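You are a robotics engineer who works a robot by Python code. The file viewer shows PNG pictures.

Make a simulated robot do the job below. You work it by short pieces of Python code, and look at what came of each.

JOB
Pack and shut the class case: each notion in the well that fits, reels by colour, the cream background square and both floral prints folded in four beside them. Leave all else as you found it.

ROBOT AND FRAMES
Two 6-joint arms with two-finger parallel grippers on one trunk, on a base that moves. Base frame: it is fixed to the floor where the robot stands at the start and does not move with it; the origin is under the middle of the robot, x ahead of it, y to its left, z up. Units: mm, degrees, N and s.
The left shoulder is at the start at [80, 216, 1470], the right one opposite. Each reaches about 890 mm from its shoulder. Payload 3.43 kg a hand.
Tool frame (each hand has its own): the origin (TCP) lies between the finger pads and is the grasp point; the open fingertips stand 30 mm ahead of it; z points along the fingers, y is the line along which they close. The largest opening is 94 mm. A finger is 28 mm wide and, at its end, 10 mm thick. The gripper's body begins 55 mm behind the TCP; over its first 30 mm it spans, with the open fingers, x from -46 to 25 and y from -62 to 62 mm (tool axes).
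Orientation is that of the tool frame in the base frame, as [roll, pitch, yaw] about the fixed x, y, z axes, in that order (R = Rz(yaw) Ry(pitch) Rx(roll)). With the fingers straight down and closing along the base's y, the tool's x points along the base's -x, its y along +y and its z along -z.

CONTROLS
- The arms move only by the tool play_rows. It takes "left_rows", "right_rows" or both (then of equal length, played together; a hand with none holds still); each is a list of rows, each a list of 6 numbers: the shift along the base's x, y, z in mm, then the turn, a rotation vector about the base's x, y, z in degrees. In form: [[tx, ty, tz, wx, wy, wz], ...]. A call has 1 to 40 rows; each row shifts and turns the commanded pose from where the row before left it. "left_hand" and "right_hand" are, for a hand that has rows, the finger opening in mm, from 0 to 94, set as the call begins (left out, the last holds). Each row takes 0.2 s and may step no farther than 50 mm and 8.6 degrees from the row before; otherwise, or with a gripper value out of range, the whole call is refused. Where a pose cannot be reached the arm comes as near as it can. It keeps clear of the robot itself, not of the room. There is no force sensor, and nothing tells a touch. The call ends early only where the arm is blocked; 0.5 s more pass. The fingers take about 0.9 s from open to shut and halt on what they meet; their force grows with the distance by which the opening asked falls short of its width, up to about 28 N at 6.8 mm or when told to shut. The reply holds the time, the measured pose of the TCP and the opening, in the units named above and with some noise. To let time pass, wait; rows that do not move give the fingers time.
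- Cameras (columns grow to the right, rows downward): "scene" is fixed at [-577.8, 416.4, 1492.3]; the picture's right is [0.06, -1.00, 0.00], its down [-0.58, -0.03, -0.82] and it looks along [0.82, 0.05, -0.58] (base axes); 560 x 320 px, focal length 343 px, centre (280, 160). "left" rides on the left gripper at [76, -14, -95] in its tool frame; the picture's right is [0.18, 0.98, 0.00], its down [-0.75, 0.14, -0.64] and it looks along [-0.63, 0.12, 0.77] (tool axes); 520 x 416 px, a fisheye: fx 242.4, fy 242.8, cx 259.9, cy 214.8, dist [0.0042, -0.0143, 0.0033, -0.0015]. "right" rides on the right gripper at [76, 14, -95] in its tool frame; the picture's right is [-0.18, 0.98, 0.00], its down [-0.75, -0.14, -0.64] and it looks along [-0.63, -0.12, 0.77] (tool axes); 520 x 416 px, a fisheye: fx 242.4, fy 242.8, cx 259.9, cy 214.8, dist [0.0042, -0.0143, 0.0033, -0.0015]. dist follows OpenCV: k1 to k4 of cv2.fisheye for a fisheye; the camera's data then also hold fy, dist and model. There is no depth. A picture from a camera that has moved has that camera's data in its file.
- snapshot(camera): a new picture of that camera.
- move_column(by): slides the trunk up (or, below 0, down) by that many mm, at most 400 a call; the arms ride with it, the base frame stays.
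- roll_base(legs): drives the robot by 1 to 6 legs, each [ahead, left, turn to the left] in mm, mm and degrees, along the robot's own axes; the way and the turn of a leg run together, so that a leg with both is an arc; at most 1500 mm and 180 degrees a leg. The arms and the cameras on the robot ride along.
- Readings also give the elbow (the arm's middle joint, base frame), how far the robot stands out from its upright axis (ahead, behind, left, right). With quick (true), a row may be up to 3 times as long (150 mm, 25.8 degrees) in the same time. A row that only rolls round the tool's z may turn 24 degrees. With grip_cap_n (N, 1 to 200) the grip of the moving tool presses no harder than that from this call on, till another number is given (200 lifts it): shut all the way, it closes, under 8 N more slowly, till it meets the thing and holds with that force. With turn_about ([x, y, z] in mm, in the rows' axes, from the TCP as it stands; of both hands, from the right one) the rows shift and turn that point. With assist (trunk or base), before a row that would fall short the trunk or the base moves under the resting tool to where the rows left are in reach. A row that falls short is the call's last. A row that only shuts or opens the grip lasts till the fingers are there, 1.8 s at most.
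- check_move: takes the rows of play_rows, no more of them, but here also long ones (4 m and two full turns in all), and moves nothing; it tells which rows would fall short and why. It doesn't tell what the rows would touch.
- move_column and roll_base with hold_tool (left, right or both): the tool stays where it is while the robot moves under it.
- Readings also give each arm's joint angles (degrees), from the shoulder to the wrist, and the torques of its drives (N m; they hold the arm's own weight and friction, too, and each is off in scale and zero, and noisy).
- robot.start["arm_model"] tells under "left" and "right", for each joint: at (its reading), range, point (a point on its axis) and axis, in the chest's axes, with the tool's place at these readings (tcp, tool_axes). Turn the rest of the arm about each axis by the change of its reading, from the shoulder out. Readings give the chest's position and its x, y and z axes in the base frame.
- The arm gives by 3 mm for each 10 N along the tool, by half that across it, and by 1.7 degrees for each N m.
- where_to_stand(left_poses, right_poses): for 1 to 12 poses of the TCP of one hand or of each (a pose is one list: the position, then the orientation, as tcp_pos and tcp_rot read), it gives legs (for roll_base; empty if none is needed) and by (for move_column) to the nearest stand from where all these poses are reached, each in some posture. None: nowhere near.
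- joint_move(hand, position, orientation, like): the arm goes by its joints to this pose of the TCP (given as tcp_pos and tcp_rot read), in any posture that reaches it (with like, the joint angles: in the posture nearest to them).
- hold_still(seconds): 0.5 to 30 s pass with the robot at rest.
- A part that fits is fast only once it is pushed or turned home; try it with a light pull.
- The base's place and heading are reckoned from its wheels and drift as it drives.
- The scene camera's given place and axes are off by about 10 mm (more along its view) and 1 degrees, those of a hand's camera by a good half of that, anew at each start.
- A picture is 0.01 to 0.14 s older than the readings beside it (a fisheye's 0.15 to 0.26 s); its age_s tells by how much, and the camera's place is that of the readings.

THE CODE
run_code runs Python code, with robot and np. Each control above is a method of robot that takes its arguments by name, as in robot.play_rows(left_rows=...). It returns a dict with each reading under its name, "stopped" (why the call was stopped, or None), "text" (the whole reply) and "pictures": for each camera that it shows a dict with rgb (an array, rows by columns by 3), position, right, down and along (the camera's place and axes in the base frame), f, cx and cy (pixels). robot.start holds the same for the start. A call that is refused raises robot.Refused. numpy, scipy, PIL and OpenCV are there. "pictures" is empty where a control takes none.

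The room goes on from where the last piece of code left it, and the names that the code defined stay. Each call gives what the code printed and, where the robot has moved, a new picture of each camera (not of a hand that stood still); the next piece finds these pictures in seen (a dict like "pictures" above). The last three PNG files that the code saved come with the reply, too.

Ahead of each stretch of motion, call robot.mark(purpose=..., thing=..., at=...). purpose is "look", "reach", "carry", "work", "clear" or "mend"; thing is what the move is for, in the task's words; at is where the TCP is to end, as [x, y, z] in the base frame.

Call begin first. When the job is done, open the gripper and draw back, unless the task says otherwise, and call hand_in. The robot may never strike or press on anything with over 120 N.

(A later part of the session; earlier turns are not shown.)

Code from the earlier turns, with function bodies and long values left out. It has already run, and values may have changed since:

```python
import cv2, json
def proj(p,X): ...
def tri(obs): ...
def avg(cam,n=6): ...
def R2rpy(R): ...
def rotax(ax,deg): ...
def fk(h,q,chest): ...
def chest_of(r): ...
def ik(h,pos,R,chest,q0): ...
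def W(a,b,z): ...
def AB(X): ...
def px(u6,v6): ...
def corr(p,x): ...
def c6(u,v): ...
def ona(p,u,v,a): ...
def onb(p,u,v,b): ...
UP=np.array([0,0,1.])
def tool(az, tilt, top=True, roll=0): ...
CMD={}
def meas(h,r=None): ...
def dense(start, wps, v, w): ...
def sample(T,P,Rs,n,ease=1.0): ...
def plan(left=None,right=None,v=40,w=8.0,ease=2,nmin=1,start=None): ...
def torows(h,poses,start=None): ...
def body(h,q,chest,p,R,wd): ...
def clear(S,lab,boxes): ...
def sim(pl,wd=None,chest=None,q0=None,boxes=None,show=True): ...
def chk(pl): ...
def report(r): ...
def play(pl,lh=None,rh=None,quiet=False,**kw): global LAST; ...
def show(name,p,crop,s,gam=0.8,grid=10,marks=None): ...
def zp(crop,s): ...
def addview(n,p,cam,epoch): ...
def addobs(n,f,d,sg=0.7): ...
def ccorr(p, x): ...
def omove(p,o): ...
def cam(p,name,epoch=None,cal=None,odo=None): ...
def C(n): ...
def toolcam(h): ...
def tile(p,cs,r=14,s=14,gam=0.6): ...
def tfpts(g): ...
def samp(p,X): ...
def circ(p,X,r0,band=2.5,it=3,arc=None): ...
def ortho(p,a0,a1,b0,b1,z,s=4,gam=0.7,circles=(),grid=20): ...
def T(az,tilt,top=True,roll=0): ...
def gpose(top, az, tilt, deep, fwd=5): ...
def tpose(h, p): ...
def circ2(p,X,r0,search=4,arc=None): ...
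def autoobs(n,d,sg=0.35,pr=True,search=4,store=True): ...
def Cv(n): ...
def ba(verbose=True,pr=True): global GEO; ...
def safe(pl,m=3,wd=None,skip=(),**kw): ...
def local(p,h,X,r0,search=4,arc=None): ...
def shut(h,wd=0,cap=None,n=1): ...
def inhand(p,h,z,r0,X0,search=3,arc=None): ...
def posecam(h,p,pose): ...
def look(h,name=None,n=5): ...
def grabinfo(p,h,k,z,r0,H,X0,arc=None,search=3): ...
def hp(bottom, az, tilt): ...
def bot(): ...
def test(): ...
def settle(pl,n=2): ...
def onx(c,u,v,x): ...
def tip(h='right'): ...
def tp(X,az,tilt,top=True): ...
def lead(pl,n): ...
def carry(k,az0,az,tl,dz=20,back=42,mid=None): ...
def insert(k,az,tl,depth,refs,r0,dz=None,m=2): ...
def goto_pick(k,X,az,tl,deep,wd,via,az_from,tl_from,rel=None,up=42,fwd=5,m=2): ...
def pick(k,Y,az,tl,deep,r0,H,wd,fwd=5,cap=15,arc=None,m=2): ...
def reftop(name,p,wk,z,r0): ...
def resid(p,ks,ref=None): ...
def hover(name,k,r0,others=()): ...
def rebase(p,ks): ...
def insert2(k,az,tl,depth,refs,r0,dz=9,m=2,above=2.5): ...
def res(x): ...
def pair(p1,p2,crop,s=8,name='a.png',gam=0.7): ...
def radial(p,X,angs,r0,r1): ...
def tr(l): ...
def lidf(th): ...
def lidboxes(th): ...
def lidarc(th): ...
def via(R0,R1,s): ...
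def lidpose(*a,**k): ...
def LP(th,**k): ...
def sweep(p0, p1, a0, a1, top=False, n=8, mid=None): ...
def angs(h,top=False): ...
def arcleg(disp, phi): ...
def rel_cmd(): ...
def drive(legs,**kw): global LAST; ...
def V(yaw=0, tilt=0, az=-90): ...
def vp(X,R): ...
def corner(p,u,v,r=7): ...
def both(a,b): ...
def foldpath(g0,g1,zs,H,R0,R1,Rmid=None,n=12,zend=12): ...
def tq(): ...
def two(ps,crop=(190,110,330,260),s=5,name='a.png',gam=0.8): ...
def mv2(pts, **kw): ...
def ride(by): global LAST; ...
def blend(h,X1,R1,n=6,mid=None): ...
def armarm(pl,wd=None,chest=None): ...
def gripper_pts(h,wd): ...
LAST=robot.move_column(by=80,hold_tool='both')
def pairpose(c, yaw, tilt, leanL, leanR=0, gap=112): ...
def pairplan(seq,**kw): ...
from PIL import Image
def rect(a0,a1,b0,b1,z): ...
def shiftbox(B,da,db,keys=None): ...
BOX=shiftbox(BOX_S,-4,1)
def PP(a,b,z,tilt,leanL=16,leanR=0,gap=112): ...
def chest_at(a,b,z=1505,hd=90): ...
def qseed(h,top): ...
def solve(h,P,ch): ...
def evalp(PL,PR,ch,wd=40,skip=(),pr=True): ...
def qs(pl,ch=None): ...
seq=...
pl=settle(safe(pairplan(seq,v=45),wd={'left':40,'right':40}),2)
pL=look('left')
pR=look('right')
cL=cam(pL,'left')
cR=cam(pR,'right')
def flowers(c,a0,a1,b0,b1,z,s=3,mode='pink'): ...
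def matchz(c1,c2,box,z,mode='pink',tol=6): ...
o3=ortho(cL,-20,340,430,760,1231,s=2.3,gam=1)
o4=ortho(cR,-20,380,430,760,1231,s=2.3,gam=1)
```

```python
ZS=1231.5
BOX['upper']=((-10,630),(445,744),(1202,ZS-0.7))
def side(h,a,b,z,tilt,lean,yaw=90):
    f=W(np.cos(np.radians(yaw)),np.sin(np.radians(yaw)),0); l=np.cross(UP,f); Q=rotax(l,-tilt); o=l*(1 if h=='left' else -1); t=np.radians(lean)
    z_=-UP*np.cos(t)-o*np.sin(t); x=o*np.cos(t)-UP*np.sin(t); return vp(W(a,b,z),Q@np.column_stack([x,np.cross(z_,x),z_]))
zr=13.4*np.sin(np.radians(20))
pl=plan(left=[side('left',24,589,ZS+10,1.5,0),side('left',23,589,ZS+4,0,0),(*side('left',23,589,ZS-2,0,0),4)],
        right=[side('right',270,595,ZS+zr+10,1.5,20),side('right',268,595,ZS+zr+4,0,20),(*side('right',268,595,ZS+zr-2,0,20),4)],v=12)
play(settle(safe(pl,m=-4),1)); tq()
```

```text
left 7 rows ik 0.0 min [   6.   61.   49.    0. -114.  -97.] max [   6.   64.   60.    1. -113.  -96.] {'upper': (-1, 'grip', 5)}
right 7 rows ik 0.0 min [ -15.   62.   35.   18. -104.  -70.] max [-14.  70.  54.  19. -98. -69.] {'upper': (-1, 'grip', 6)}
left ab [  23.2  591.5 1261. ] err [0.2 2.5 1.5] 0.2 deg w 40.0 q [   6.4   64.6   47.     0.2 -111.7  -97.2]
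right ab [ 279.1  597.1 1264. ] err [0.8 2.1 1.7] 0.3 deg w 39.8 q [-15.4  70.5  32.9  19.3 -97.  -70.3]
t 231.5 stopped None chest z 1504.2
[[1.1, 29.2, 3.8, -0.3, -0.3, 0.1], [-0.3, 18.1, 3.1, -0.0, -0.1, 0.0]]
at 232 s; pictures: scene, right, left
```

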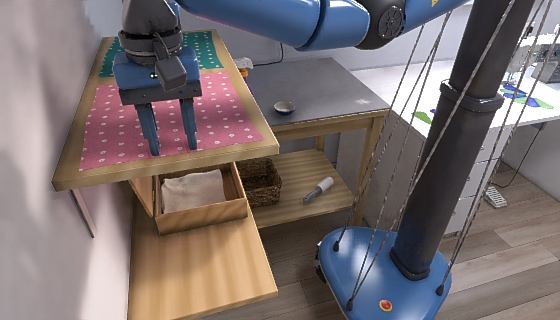

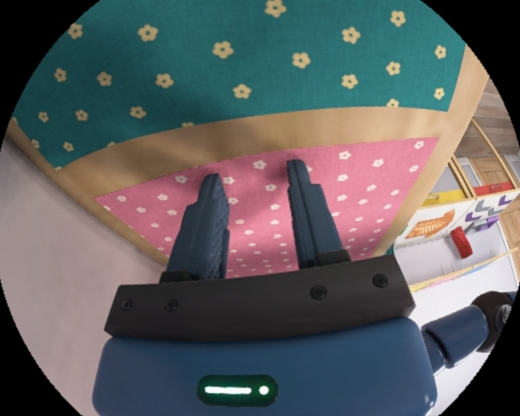

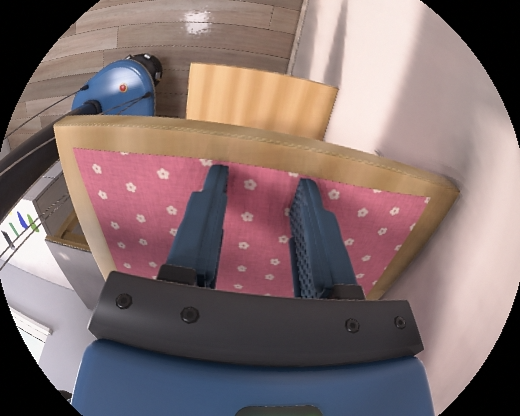

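```python
robot.mark(purpose='work',thing='pink floral print: first fold',at=W(268,500,1275).round().tolist())
play({h:[CMD[h]] for h in CMD},lh=0,rh=0); 
pl=plan(left=[side('left',23,592,ZS+12,4,0),side('left',24,608,ZS+45,17,0)],right=[side('right',268,597,ZS+zr+12,4,20),side('right',268,611,ZS+zr+43,17,20)],v=14)
if min(LAST['left_width'],LAST['right_width'])>0.6: play(settle(safe(pl,m=-4),1))
pS=avg('scene',4); cS=cam(pS,'scene'); show('a.png',cS,(50,20,290,200),6)
```

```text
left ab [  23.5  591.4 1260.8] err [0.5 2.4 1.3] 0.1 deg w 2.1 q [   6.4   64.6   47.1    0.1 -111.7  -97.2]
right ab [ 278.5  596.5 1264.8] err [0.2 1.5 2.5] 0.5 deg w 3.1 q [-15.3  70.   33.9  19.5 -97.2 -70. ]
t 236.7 stopped None chest z 1504.3
left 6 rows ik 0.0 min [   6.   57.   49.    0. -113.  -97.] max [   7.   64.   70.    2. -110.  -97.] {'upper': (2, 'grip', 0)}
right 6 rows ik 0.0 min [ -17.   60.   36.   14. -100.  -71.] max [-15.  69.  61.  19. -98. -69.] {'upper': (1, 'grip', 0)}
left ab [  24.1  601.9 1303.6] err [ 0.1  2.6 -1.6] 0.5 deg w 2.1 q [   7.    57.6   68.7    2.8 -109.9  -96.6]
right ab [ 278.6  605.2 1302.8] err [ 0.3  2.5 -3.2] 0.1 deg w 1.7 q [-16.6  60.2  60.8  14.1 -98.5 -70.4]
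t 238.9 stopped None chest z 1503.3
at 239 s; pictures: scene, right, left, a.png
```

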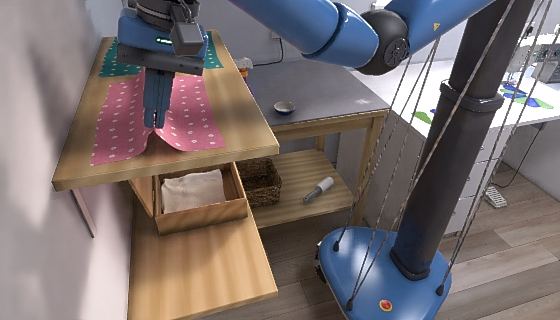

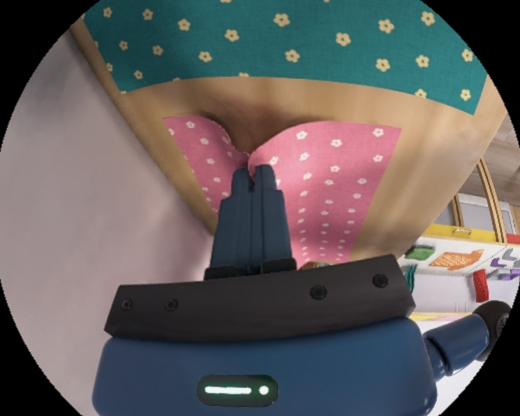

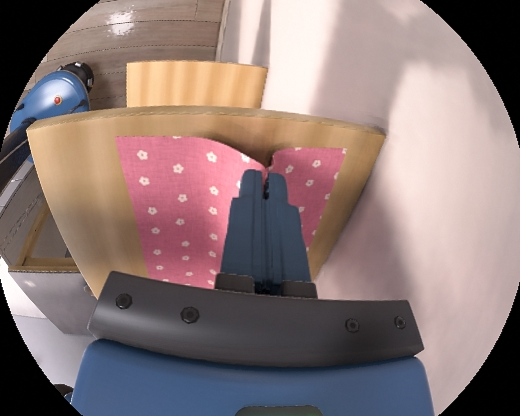

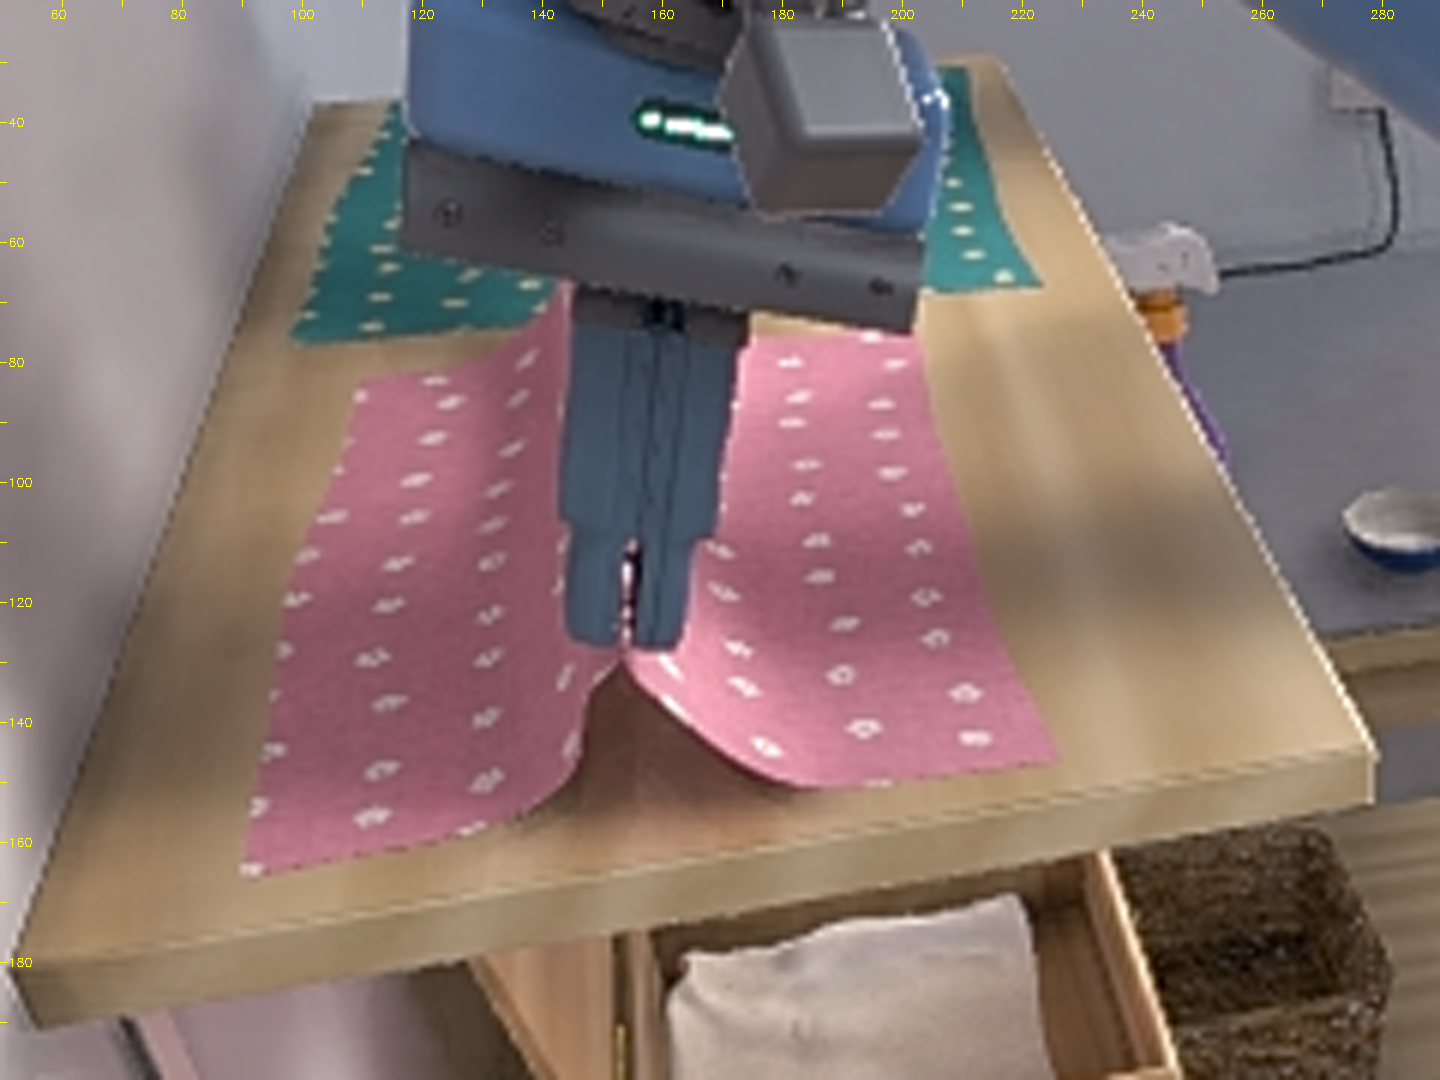

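```python
def two_(aL,aR,b,z,tilt,lL=0,lR=20,db=0,dz=0):
    return side('left',aL,b,z,tilt,lL),side('right',aR,b+db,z+dz,tilt,lR)
def plan2(pts,**kw): return plan(left=[p[0] for p in pts],right=[p[1] for p in pts],**kw)
pl=plan2([two_(26,271,635,ZS+90,29,db=1,dz=2),two_(28,273,668,ZS+124,34,dz=2)],v=24); qs(pl)
play(settle(safe(pl),2))
pS=avg('scene',4); cS=cam(pS,'scene'); show('a.png',cS,(50,0,290,200),5)
```

```text
left [-110, -108, -105, -102, -99, -99]
right [-99, -97, -95, -92, -90, -89]
left 6 rows ik 0.0 min [   7.   57.   71.    3. -110.  -97.] max [  7.  62.  76.   4. -99. -96.] {}
right 6 rows ik 0.0 min [-17.  59.  63.  10. -99. -76.] max [-16.  64.  68.  14. -89. -71.] {}
left ab [  27.6  653.8 1378.8] err [-0.4  2.6 -1.6] 0.5 deg w 2.1 q [  6.6  61.6  70.2   4.6 -97.9 -95.8]
right ab [ 283.3  655.7 1377.4] err [ 0.   3.4 -3.5] 0.3 deg w 1.7 q [-16.2  64.4  61.5  10.  -88.3 -76.2]
t 240.8 stopped None chest z 1503.4
at 242 s; pictures: scene, right, left, a.png
```

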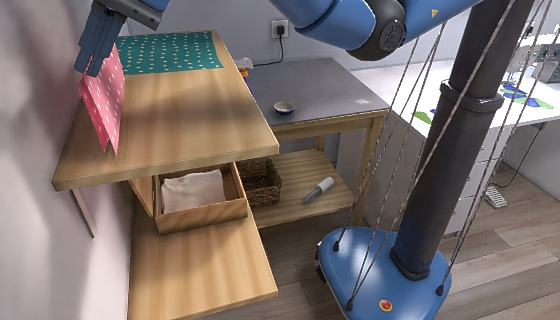

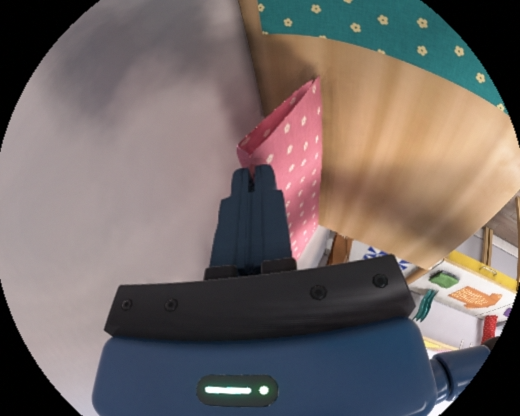

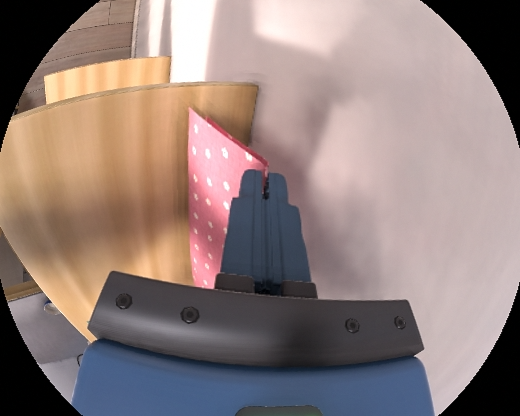

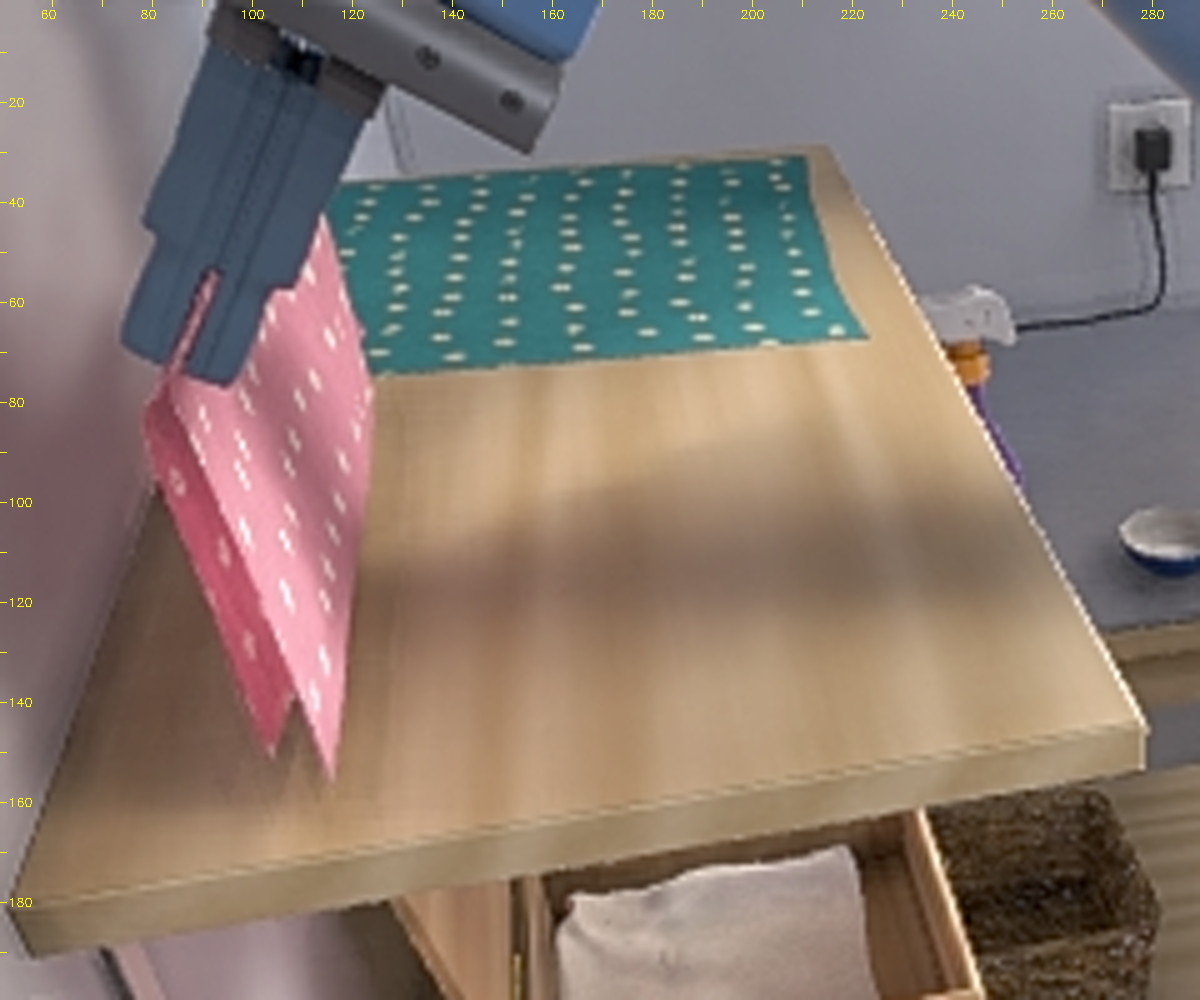

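```python
print([ (AB(x),r) for x,r in (tri([(cS,116,155),(cam(look('left'),'left'),190,108)]),)])
pl=plan2([two_(30,275,652,ZS+108,34,dz=2),two_(30,275,622,ZS+88,34,dz=2),two_(30,275,578,ZS+56,35,dz=3),two_(30,275,532,ZS+27,35,dz=4),two_(30,275,506,ZS+15,35,dz=4)],v=18); qs(pl)
play(settle(safe(pl),2))
pS=avg('scene',4); cS=cam(pS,'scene'); show('a.png',cS,(50,0,290,200),5)
```

```text
cam-tool err [-0.68  2.65 -2.57] [-0.08 -0.2  -0.31]
[(array([  11.5,  665.1, 1242. ]), [1.4, 1.4])]
left [-99, -100, -101, -103, -104, -105, -105, -106, -107, -107, -108, -108, -108]
right [-89, -91, -92, -94, -95, -96, -96, -97, -97, -98, -99, -99, -99]
left 13 rows ik 0.0 min [   7.   30.   72.    4. -108.  -96.] max [  9.  61. 113.   6. -99. -96.] {'upper': (11, 'grip', 12)}
right 13 rows ik 0.0 min [-22.  32.  64.   6. -99. -76.] max [-16.  63. 106.  10. -89. -70.] {'upper': (11, 'grip', 12)}
left ab [  30.7  493.5 1269.2] err [ 0.7  4.7 -1.9] 0.5 deg w 2.1 q [   9.3   30.1  112.3    6.5 -108.1  -96.2]
right ab [ 287.2  491.9 1270. ] err [ 1.9  2.1 -3.6] 0.1 deg w 1.7 q [-22.   32.2 105.7   6.1 -98.6 -70.3]
t 244.8 stopped None chest z 1503.3
at 245 s; pictures: scene, right, left, a.png
```

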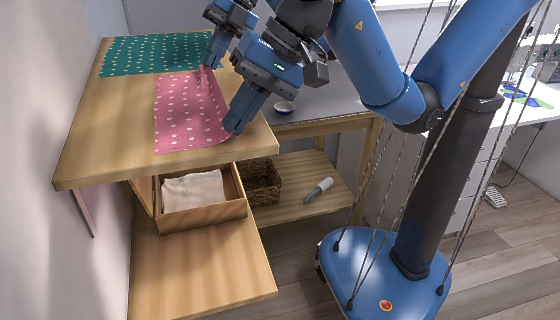

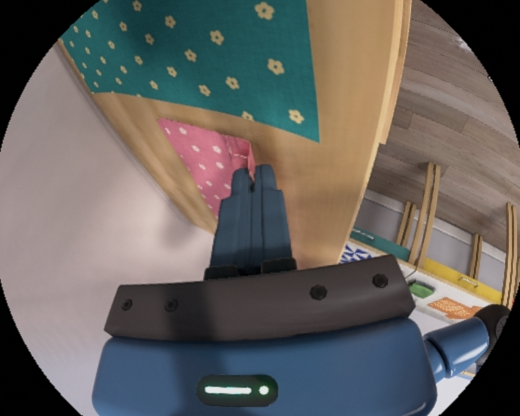

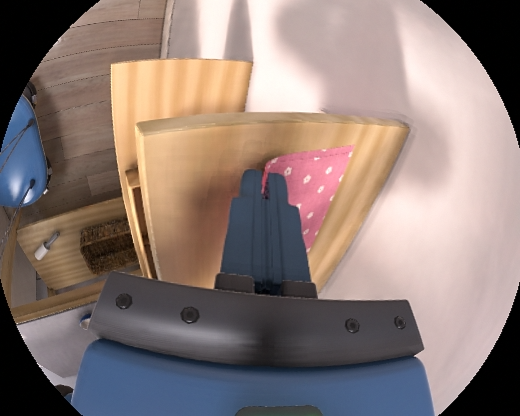

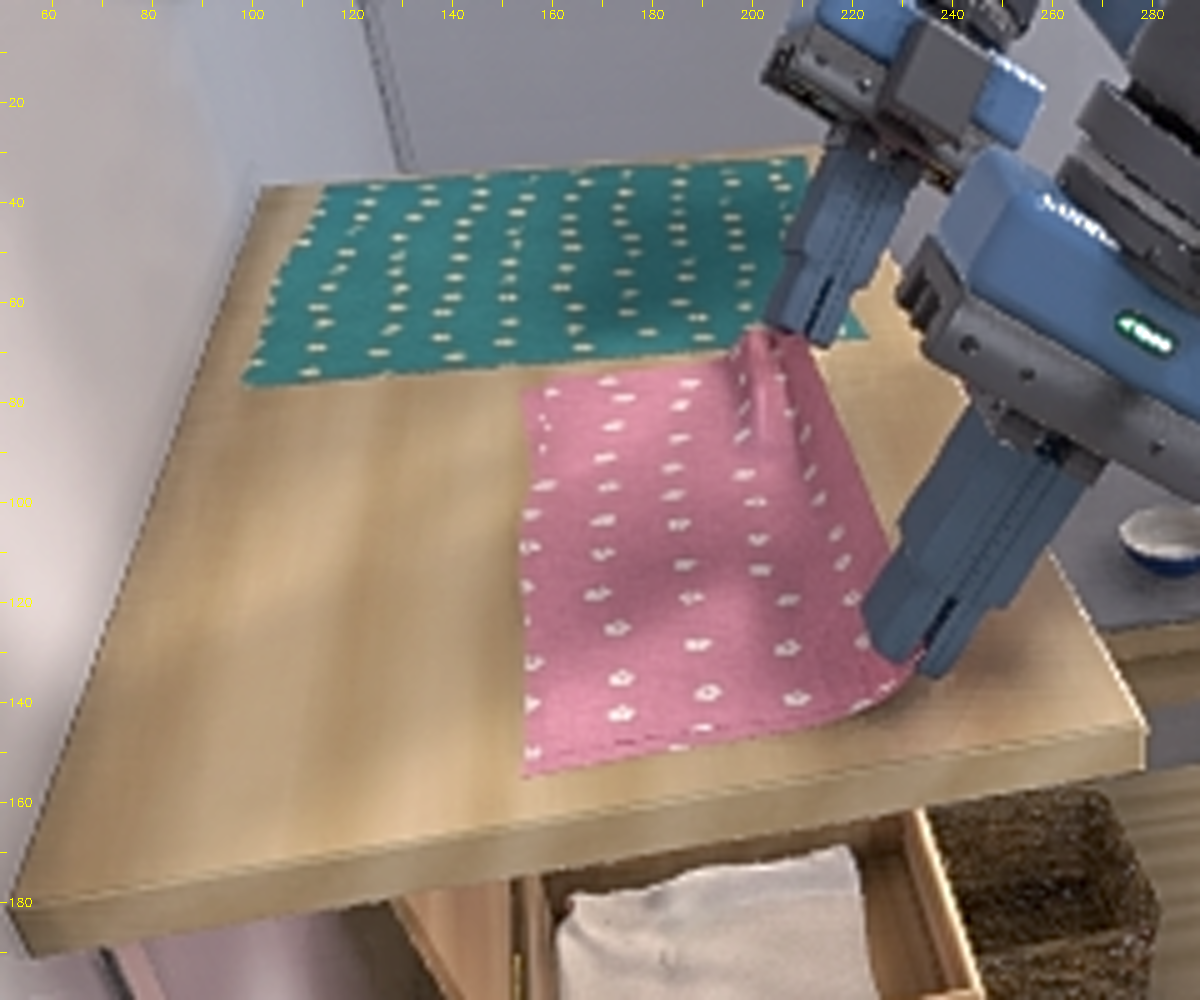

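```python
def pp(a,b,z,yaw,tilt,lL,lR,gap=103,dzL=0,dzR=0):
    l=np.array([-np.sin(np.radians(yaw)),np.cos(np.radians(yaw))])
    return side('left',a+l[0]*gap/2,b+l[1]*gap/2,z+dzL,tilt,lL,yaw),side('right',a-l[0]*gap/2,b-l[1]*gap/2,z+dzR,tilt,lR,yaw)
ch=chest_of(LAST)
for lL,lR in ((45,-22),(50,-22),(50,-18),(45,-18)):
    print(lL,lR); evalp(*pp(154,560,ZS,180,0,lL,lR,103,10,5),ch)
print('path')
for s in [(160,552,ZS+45,174,6,50,-22),(185,515,ZS+100,150,30,44,-20),(230,455,ZS+120,120,55,30,-10),(290,410,ZS+70,96,62,20,0),(318,400,1170,90,52,18,0)]:
    print(s); evalp(*pp(*s),ch,wd=3)
```

```text
45 -22
  L ([-8, 22, 119, -5, -97, 4], 0.0, {'upper': (37, 'grip'), 'wall': (262, 'grip')}) 
  R ([-33, 80, 12, -13, -74, -145], 3.6, {'upper': (47, 'grip'), 'wall': (86, 'grip')})  armarm 21
50 -22
  L ([-8, 19, 121, -5, -90, 5], 0.0, {'upper': (33, 'grip'), 'wall': (266, 'grip')}) 
  R ([-33, 80, 12, -13, -74, -145], 3.6, {'upper': (47, 'grip'), 'wall': (86, 'grip')})  armarm 35
50 -18
  L ([-8, 19, 121, -5, -90, 5], 0.0, {'upper': (33, 'grip'), 'wall': (266, 'grip')}) 
  R ([-32, 80, 12, -10, -76, -146], 14.0, {'upper': (49, 'grip'), 'wall': (76, 'grip')})  armarm 42
45 -18
  L ([-8, 22, 119, -5, -97, 4], 0.0, {'upper': (37, 'grip'), 'wall': (262, 'grip')}) 
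  R ([-32, 80, 12, -10, -76, -146], 14.0, {'upper': (49, 'grip'), 'wall': (76, 'grip')})  armarm 29
path
(160, 552, 1276.5, 174, 6, 50, -22)
  L ([-8, 22, 125, -5, -97, -5], 0.0, {'upper': (70, 'grip'), 'wall': (275, 'grip')}) 
  R ([-32, 70, 40, -9, -89, -142], 0.0, {'upper': (92, 'grip'), 'wall': (98, 'grip')})  armarm 26
(185, 515, 1331.5, 150, 30, 44, -20)
  L ([-8, 26, 132, -4, -107, -38], 0.0, {'upper': (125, 'grip'), 'wall': (299, 'grip')}) 
  R ([-28, 53, 85, -3, -102, -117], 0.0, {'upper': (132, 'grip'), 'wall': (181, 'grip')})  armarm 45
(230, 455, 1351.5, 120, 55, 30, -10)
  L ([-13, 20, 143, -6, -103, -69], 0.0, {'upper': (152, 'grip'), 'wall': (356, 'grip')}) 
  R ([-30, 32, 122, -11, -99, -91], 0.0, {'upper': (140, 'grip'), 'wall': (296, 'grip')})  armarm 41
(290, 410, 1301.5, 96, 62, 20, 0)
  L ([-17, 6, 144, 0, -87, -80], 0.0, {'upper': (123, 'grip'), 'wall': (379, 'grip')}) 
  R ([-33, 13, 137, -25, -90, -76], 0.0, {'upper': (120, 'grip'), 'wall': (371, 'grip')})  armarm 43
(318, 400, 1170, 90, 52, 18, 0)
  L ([-19, -3, 131, 4, -74, -80], 0.0, {'upper': (75, 'grip'), 'wall': (373, 'grip')}) 
  R ([-32, 1, 129, -25, -83, -65], 0.0, {'upper': (80, 'grip'), 'wall': (380, 'grip')})  armarm 40
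at 245 s; pictures: none, as the robot has not moved
```

```python
play(safe(plan2([two_(35,280,491,ZS+14,35,dz=4)],v=12)),quiet=True)
play({h:[CMD[h]] for h in CMD},lh=13,rh=13,quiet=True)
robot.mark(purpose='reach',thing='pink floral print: middle of the doubled strip',at=W(160,585,1265).round().tolist())
play(safe(plan2([two_(35,280,485,ZS+26,35,dz=4),two_(37,279,478,ZS+42,38,dz=3)],v=16,ease=1)),quiet=True)
PLn=tp(W(159,480,ZS+38),0,50,False); PRf=tp(W(159,592,ZS+38),3,25,True)
pl=settle(plan(left=blend('left',W(159,480,ZS+38),PLn[1],6,UP*8),right=blend('right',W(159,592,ZS+38),PRf[1],6,UP*10),v=40,w=8.5),2)
qs(pl); print(armarm(pl,wd={'left':40,'right':40})[::2]); safe(pl,wd={'left':40,'right':40}); chk(pl)
pS=avg('scene',4); cS=cam(pS,'scene'); show('a.png',cS,(110,20,300,190),6)
```

```text
left 4 rows ik 0.0 min [   9.   28.  114.    6. -110.  -96.] max [   9.   29.  117.    6. -109.  -96.] {'upper': (10, 'grip', 0)}
right 4 rows ik 0.0 min [ -22.   30.  107.    6. -101.  -70.] max [ -22.   32.  110.    6. -100.  -70.] {'upper': (10, 'grip', 1)}
left 3 rows ik 0.0 min [   9.   28.  118.    6. -113.  -96.] max [   9.   28.  122.    7. -111.  -95.] {'upper': (13, 'grip', 0)}
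right 3 rows ik 0.0 min [ -24.   31.  111.    4. -103.  -70.] max [ -22.   31.  115.    6. -102.  -70.] {'upper': (13, 'grip', 0)}
left [-112, -112, -111, -110, -109, -108, -106, -105, -103, -101, -99, -98, -97, -97, -97]
right [-103, -104, -105, -105, -106, -105, -104, -103, -101, -98, -95, -92, -91, -91, -91]
[(177, 'grip', 133, 'grip', 120), (136, 'grip', 126, 'grip', 120), (91, 'grip', 126, 'grip', 120), (59, 'grip', 126, 'grip', 121), (43, 'grip', 126, 'grip', 122), (21, 'grip', 180, 'fore', 200), (7, 'grip', 180, 'fore', 199), (7, 'grip', 180, 'fore', 199)]
left 15 rows ik 0.0 min [  -9.   19.  122.   -7. -112.  -93.] max [  9.  28. 128.   7. -97.   5.] {}
right 15 rows ik 0.0 min [ -34.   31.   45.  -13. -106. -151.] max [-24.  67. 114.   4. -91. -72.] {}
every row is in reach
at 249 s; pictures: scene, right, left, a.png
```

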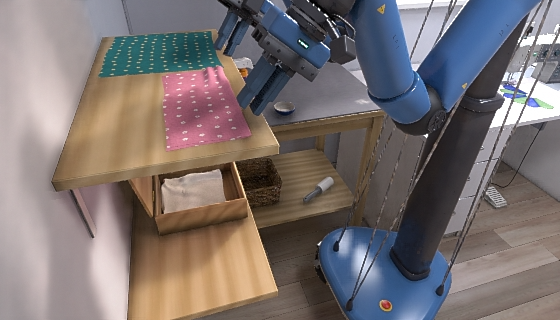

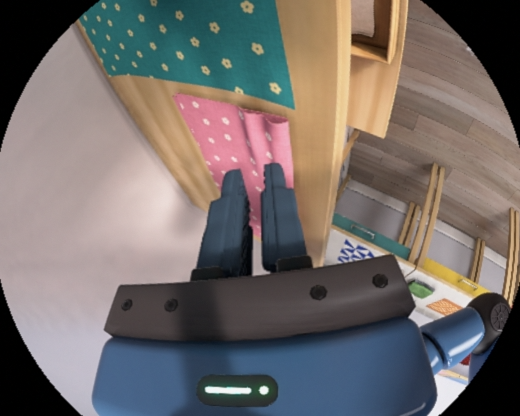

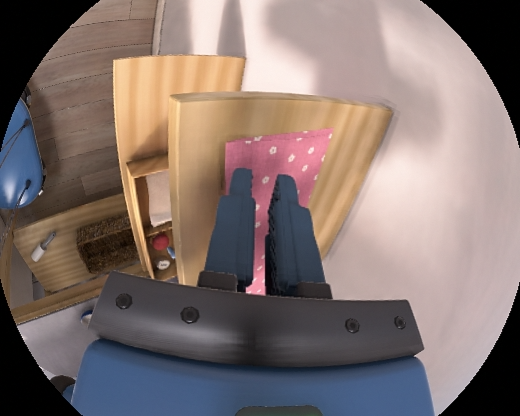

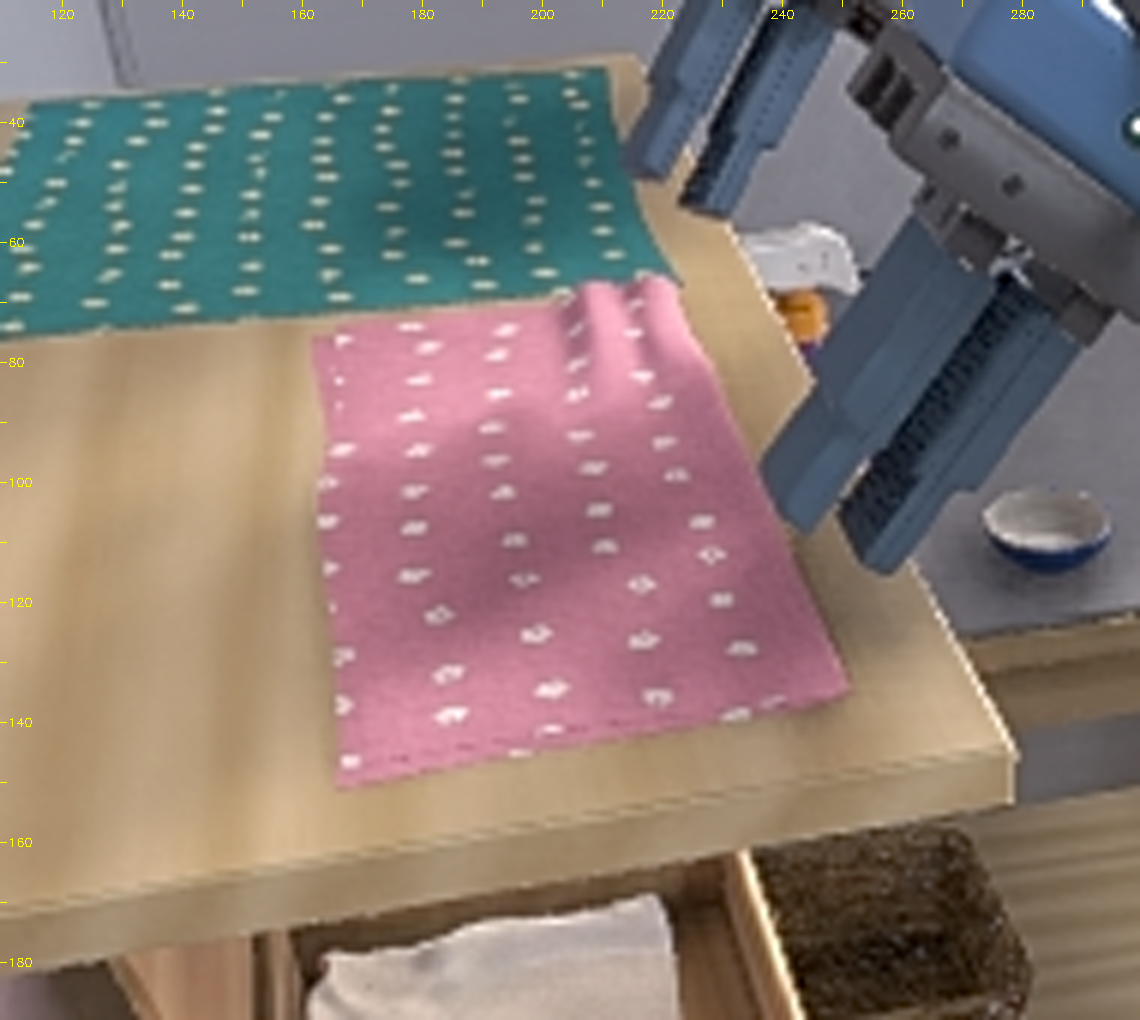

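```python
pL=look('left'); pR=look('right'); cL=cam(pL,'left'); cR=cam(pR,'right')
def shiftcam(c,d):
    c=dict(c); c['position']=np.array(c['position'])+d; return c
print(matchz(cL,cS,(20,120,480,600),1233,tol=20)[:6] if 0 else '')
cS2=shiftcam(cS,W(-3,-2,0))
o1=ortho(cL,-10,330,440,640,1233,s=2.4,gam=1); o2=ortho(cR,-10,330,440,640,1233,s=2.4,gam=1); o3=ortho(cS2,-10,330,440,640,1233,s=2.4,gam=1)
Image.fromarray(np.vstack([np.hstack([o1,o2]),np.hstack([o3,o3*0])])).save('b.png')
show('a.png',cR,(150,70,330,250),6)
```

```text
cam-tool err [-1.4   2.11 -1.02] [-0.2  -0.19 -0.02]
 cam-tool err [-0.73 -0.2  -4.44] [-0.13  0.16 -0.12]
at 249 s; pictures: b.png, a.png
```

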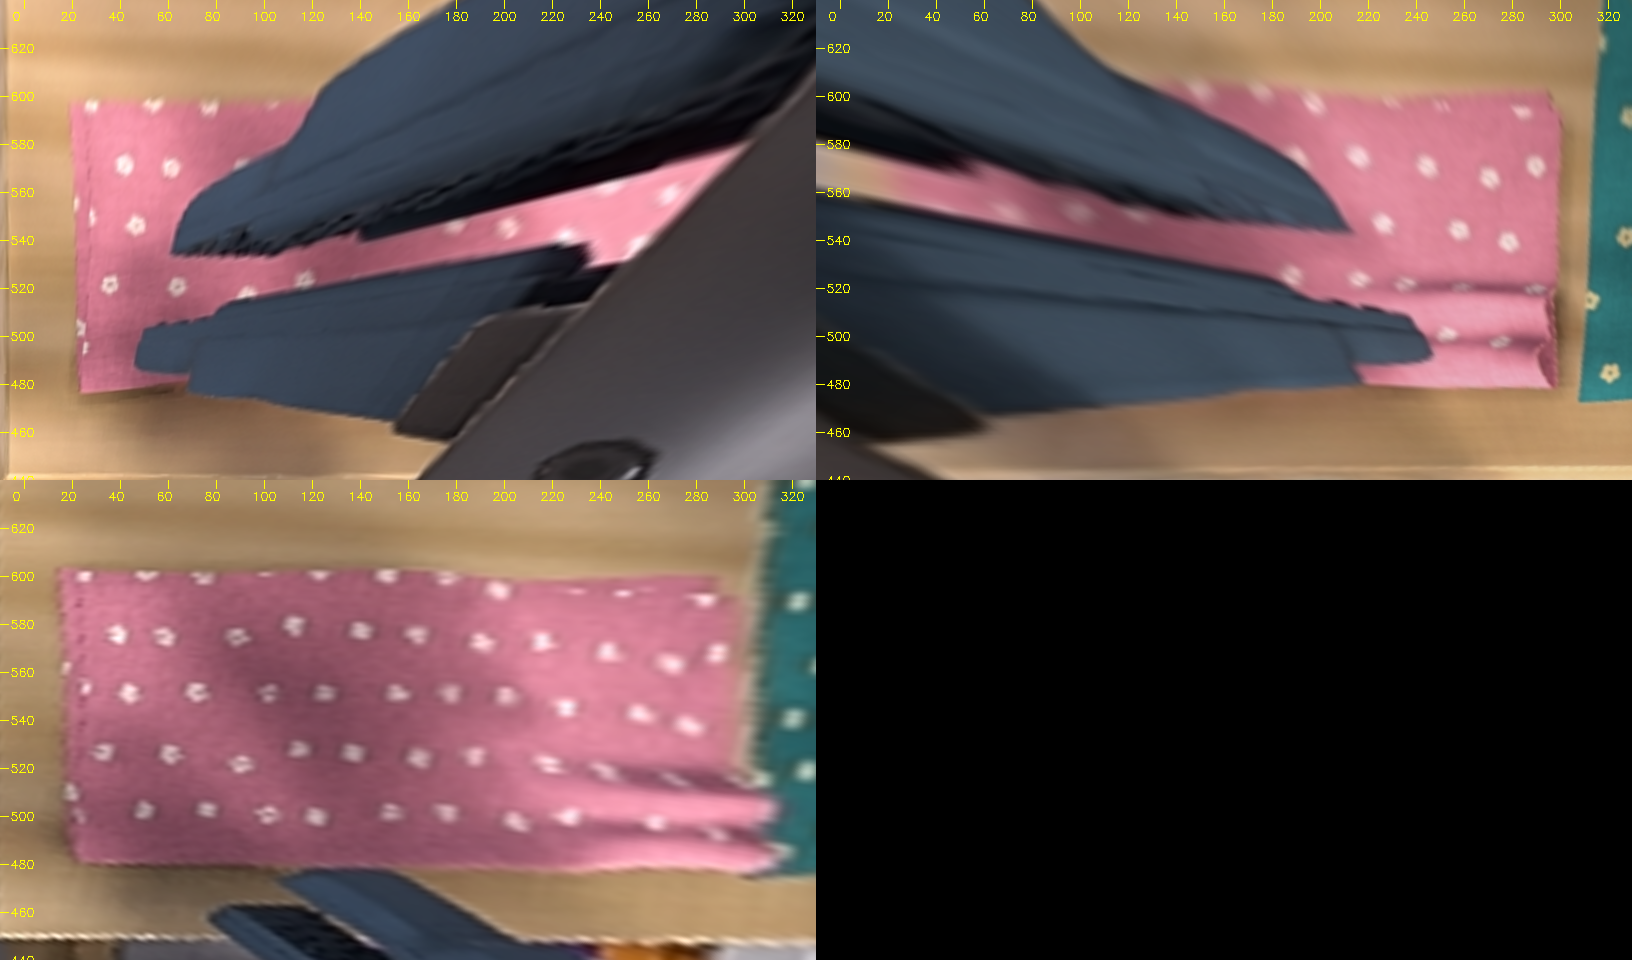

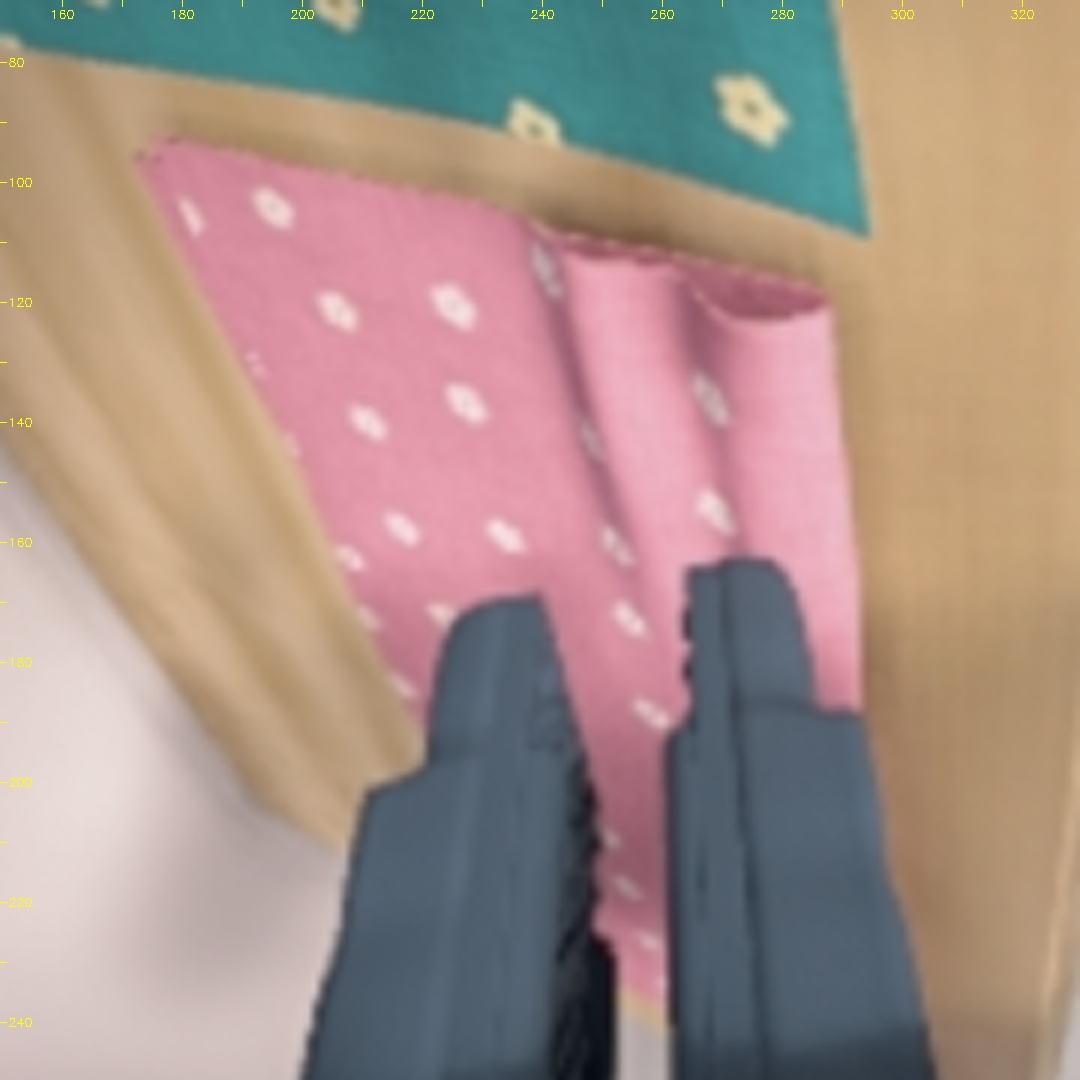

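```python
RLn=T(-3,51,False); RRf=T(1,22,True)
pl=settle(plan(left=blend('left',W(160,494,ZS+30),RLn,6,UP*10),right=blend('right',W(160,598,ZS+27),RRf,6,UP*14),v=40,w=8.5),2)
aa=armarm(pl,wd={'left':40,'right':40}); print([x[0] for x in aa]); safe(pl,wd={'left':40,'right':40}); chk(pl)
evalp(vp(W(160,500,ZS+8),RLn),vp(W(160,599,ZS+3),RRf),chest_of(LAST))
if min(x[0] for x in aa)>=15:
    play(pl,lh=40,rh=40); tq()
    pL=look('left'); pR=look('right'); cL=cam(pL,'left'); cR=cam(pR,'right')
    o1=ortho(cL,-10,330,440,640,1233,s=2.4,gam=1); o2=ortho(cR,-10,330,440,640,1233,s=2.4,gam=1)
    Image.fromarray(np.hstack([o1,o2])).save('b.png')
```

```text
[177, 160, 138, 114, 93, 75, 61, 50, 45, 41, 32, 24, 24, 24, 24]
left 15 rows ik 0.0 min [  -8.   19.  122.   -3. -112.  -93.] max [  9.  28. 126.   8. -93.   2.] {}
right 15 rows ik 0.0 min [ -33.   31.   34.  -12. -106. -148.] max [-24.  72. 114.   4. -87. -72.] {}
every row is in reach
  L ([-8, 17, 123, -3, -89, 2], 0.0, {'upper': (30, 'grip'), 'wall': (273, 'grip')}) 
  R ([-33, 71, 32, -12, -84, -148], 0.0, {'upper': (45, 'grip'), 'wall': (99, 'grip')})  armarm 29
left ab [ 157.7  472.2 1279.7] err [-1.1  1.5 -0.7] 0.5 deg w 40.2 q [ -7.4  18.9 124.9  -2.3 -92.5   2.1]
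right ab [ 162.1  589.1 1284.2] err [ 2.   2.3 -2.1] 0.1 deg w 39.8 q [ -32.9   71.9   33.2  -11.8  -86.4 -148.5]
t 253.0 stopped None chest z 1503.3
[[1.0, 18.8, 4.6, -0.4, 0.8, 0.2], [0.1, 22.8, 5.8, -0.3, 0.8, 0.0]]
 cam-tool err [-0.92  1.85  0.06] [ 0.33 -0.21 -0.24]
 cam-tool err [ 1.2   2.15 -2.24] [ 0.04 -0.11  0.2 ]
at 253 s; pictures: scene, right, left, b.png
```

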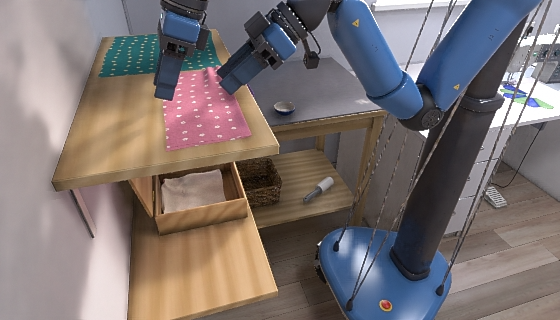

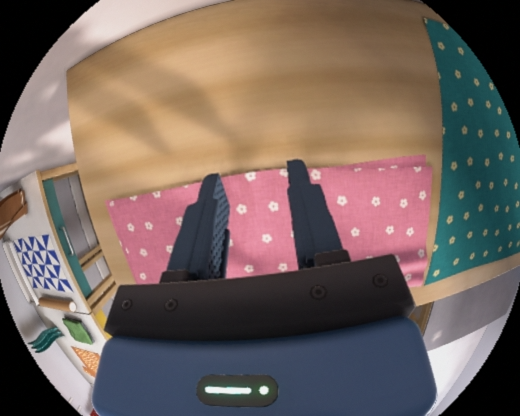

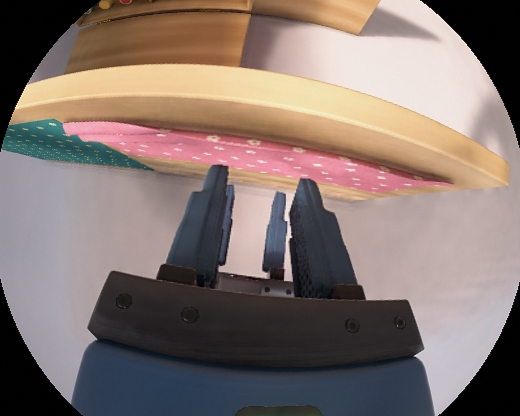

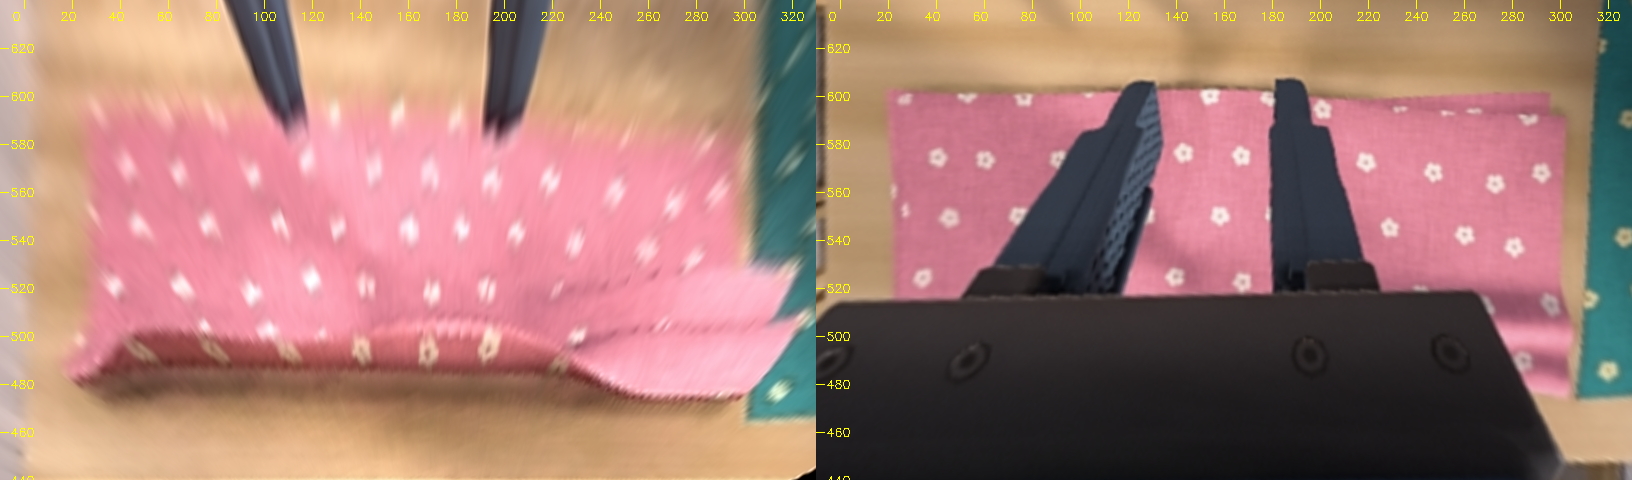

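```python
e0={h:AB(meas(h)[0]-CMD[h][0]) for h in CMD}
pl=plan(left=[vp(W(160.5,500,ZS+15),RLn),(*vp(W(160.5,501,ZS+8.3),RLn),4)],right=[vp(W(160,599,ZS+10),RRf),(*vp(W(160,599,ZS+3.3),RRf),4)],v=12)
play(settle(safe(pl,m=-4),1)); tq(); print({h:AB(meas(h)[0]-CMD[h][0])-e0[h] for h in CMD})
```

```text
left 6 rows ik 0.0 min [ -8.  17. 123.  -3. -93.   2.] max [ -8.  19. 125.  -3. -89.   2.] {'upper': (-1, 'grip', 4)}
right 6 rows ik 0.0 min [ -33.   71.   32.  -12.  -87. -148.] max [ -33.   72.   34.  -12.  -84. -148.] {'upper': (-1, 'grip', 5)}
left ab [ 157.9  478.9 1261.4] err [-1.4  1.2  2.7] 0.9 deg w 40.2 q [ -7.5  17.2 122.5  -2.5 -87.9   2.2]
right ab [ 161.2  588.5 1264.4] err [1.  0.7 1.8] 0.5 deg w 39.8 q [ -32.9   71.2   30.8  -11.9  -83.2 -147.7]
t 254.5 stopped None chest z 1503.8
[[0.2, 13.1, 2.7, -0.2, -0.2, 0.3], [-0.4, 17.6, 3.1, 0.1, 0.1, 0.0]]
{'left': array([-0.3, -0.3,  3.4]), 'right': array([-0.9, -1.6,  3.9])}
at 255 s; pictures: scene, right, left
```

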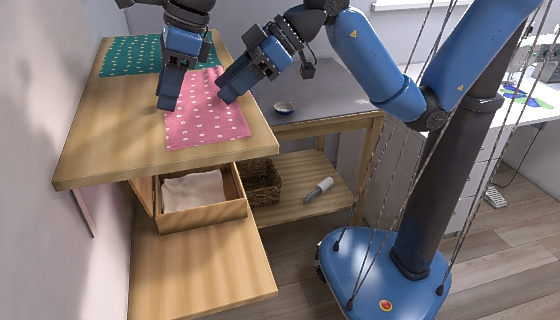

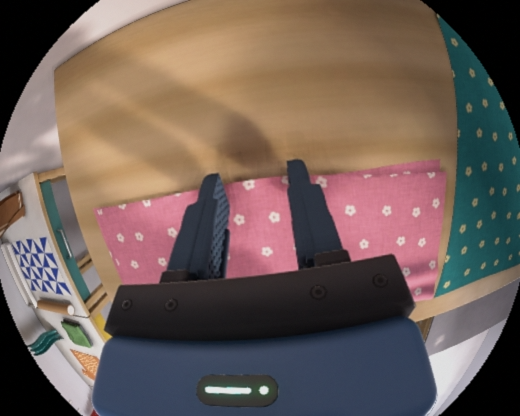

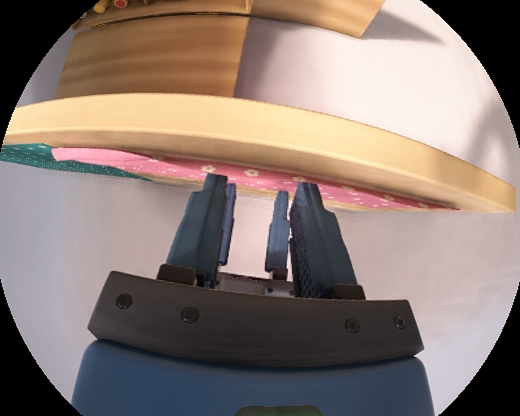

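```python
robot.mark(purpose='work',thing='pink floral print: second fold',at=W(290,470,1370).round().tolist())
play({h:[CMD[h]] for h in CMD},lh=0,rh=0); 
pl=plan2([pp(161,549,ZS+12,180,0,51,-22,98,10,5),pp(165,543,ZS+40,174,6,50,-22,98,9,5)],v=14)
print([x[0] for x in armarm(pl)])
if min(LAST['left_width'],LAST['right_width'])>0.6: play(settle(safe(pl,m=-4),2))
pS=avg('scene',4); cS=cam(pS,'scene'); show('a.png',cS,(110,20,300,190),6)
```

```text
left ab [ 159.6  477.2 1260.8] err [ 0.3 -0.5  2.1] 0.7 deg w 3.7 q [ -7.6  17.3 122.4  -2.6 -88.3   2.3]
right ab [ 161.1  588.2 1264.4] err [0.9 0.4 1.8] 0.5 deg w 2.5 q [ -32.8   71.5   30.3  -11.5  -83.1 -147.6]
t 259.7 stopped None chest z 1503.7
[30, 25, 21, 18, 17, 17]
left 6 rows ik 0.0 min [ -9.  18. 122.  -6. -97.  -4.] max [ -8.  22. 125.  -4. -89.   4.] {'upper': (1, 'grip', 0)}
right 6 rows ik 0.0 min [ -33.   67.   30.  -12.  -93. -147.] max [ -32.   72.   46.   -9.  -83. -142.] {'upper': (2, 'grip', 0)}
left ab [ 159.   474.5 1299.2] err [-0.5  3.3 -0.5] 0.7 deg w 2.5 q [ -8.5  21.9 125.3  -4.7 -96.6  -3.9]
right ab [ 172.6  581.9 1302.5] err [ 0.8  1.6 -1.7] 0.4 deg w 2.5 q [ -31.6   67.3   46.2   -8.9  -92.6 -142.6]
t 261.5 stopped None chest z 1503.9
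at 262 s; pictures: scene, right, left, a.png
```

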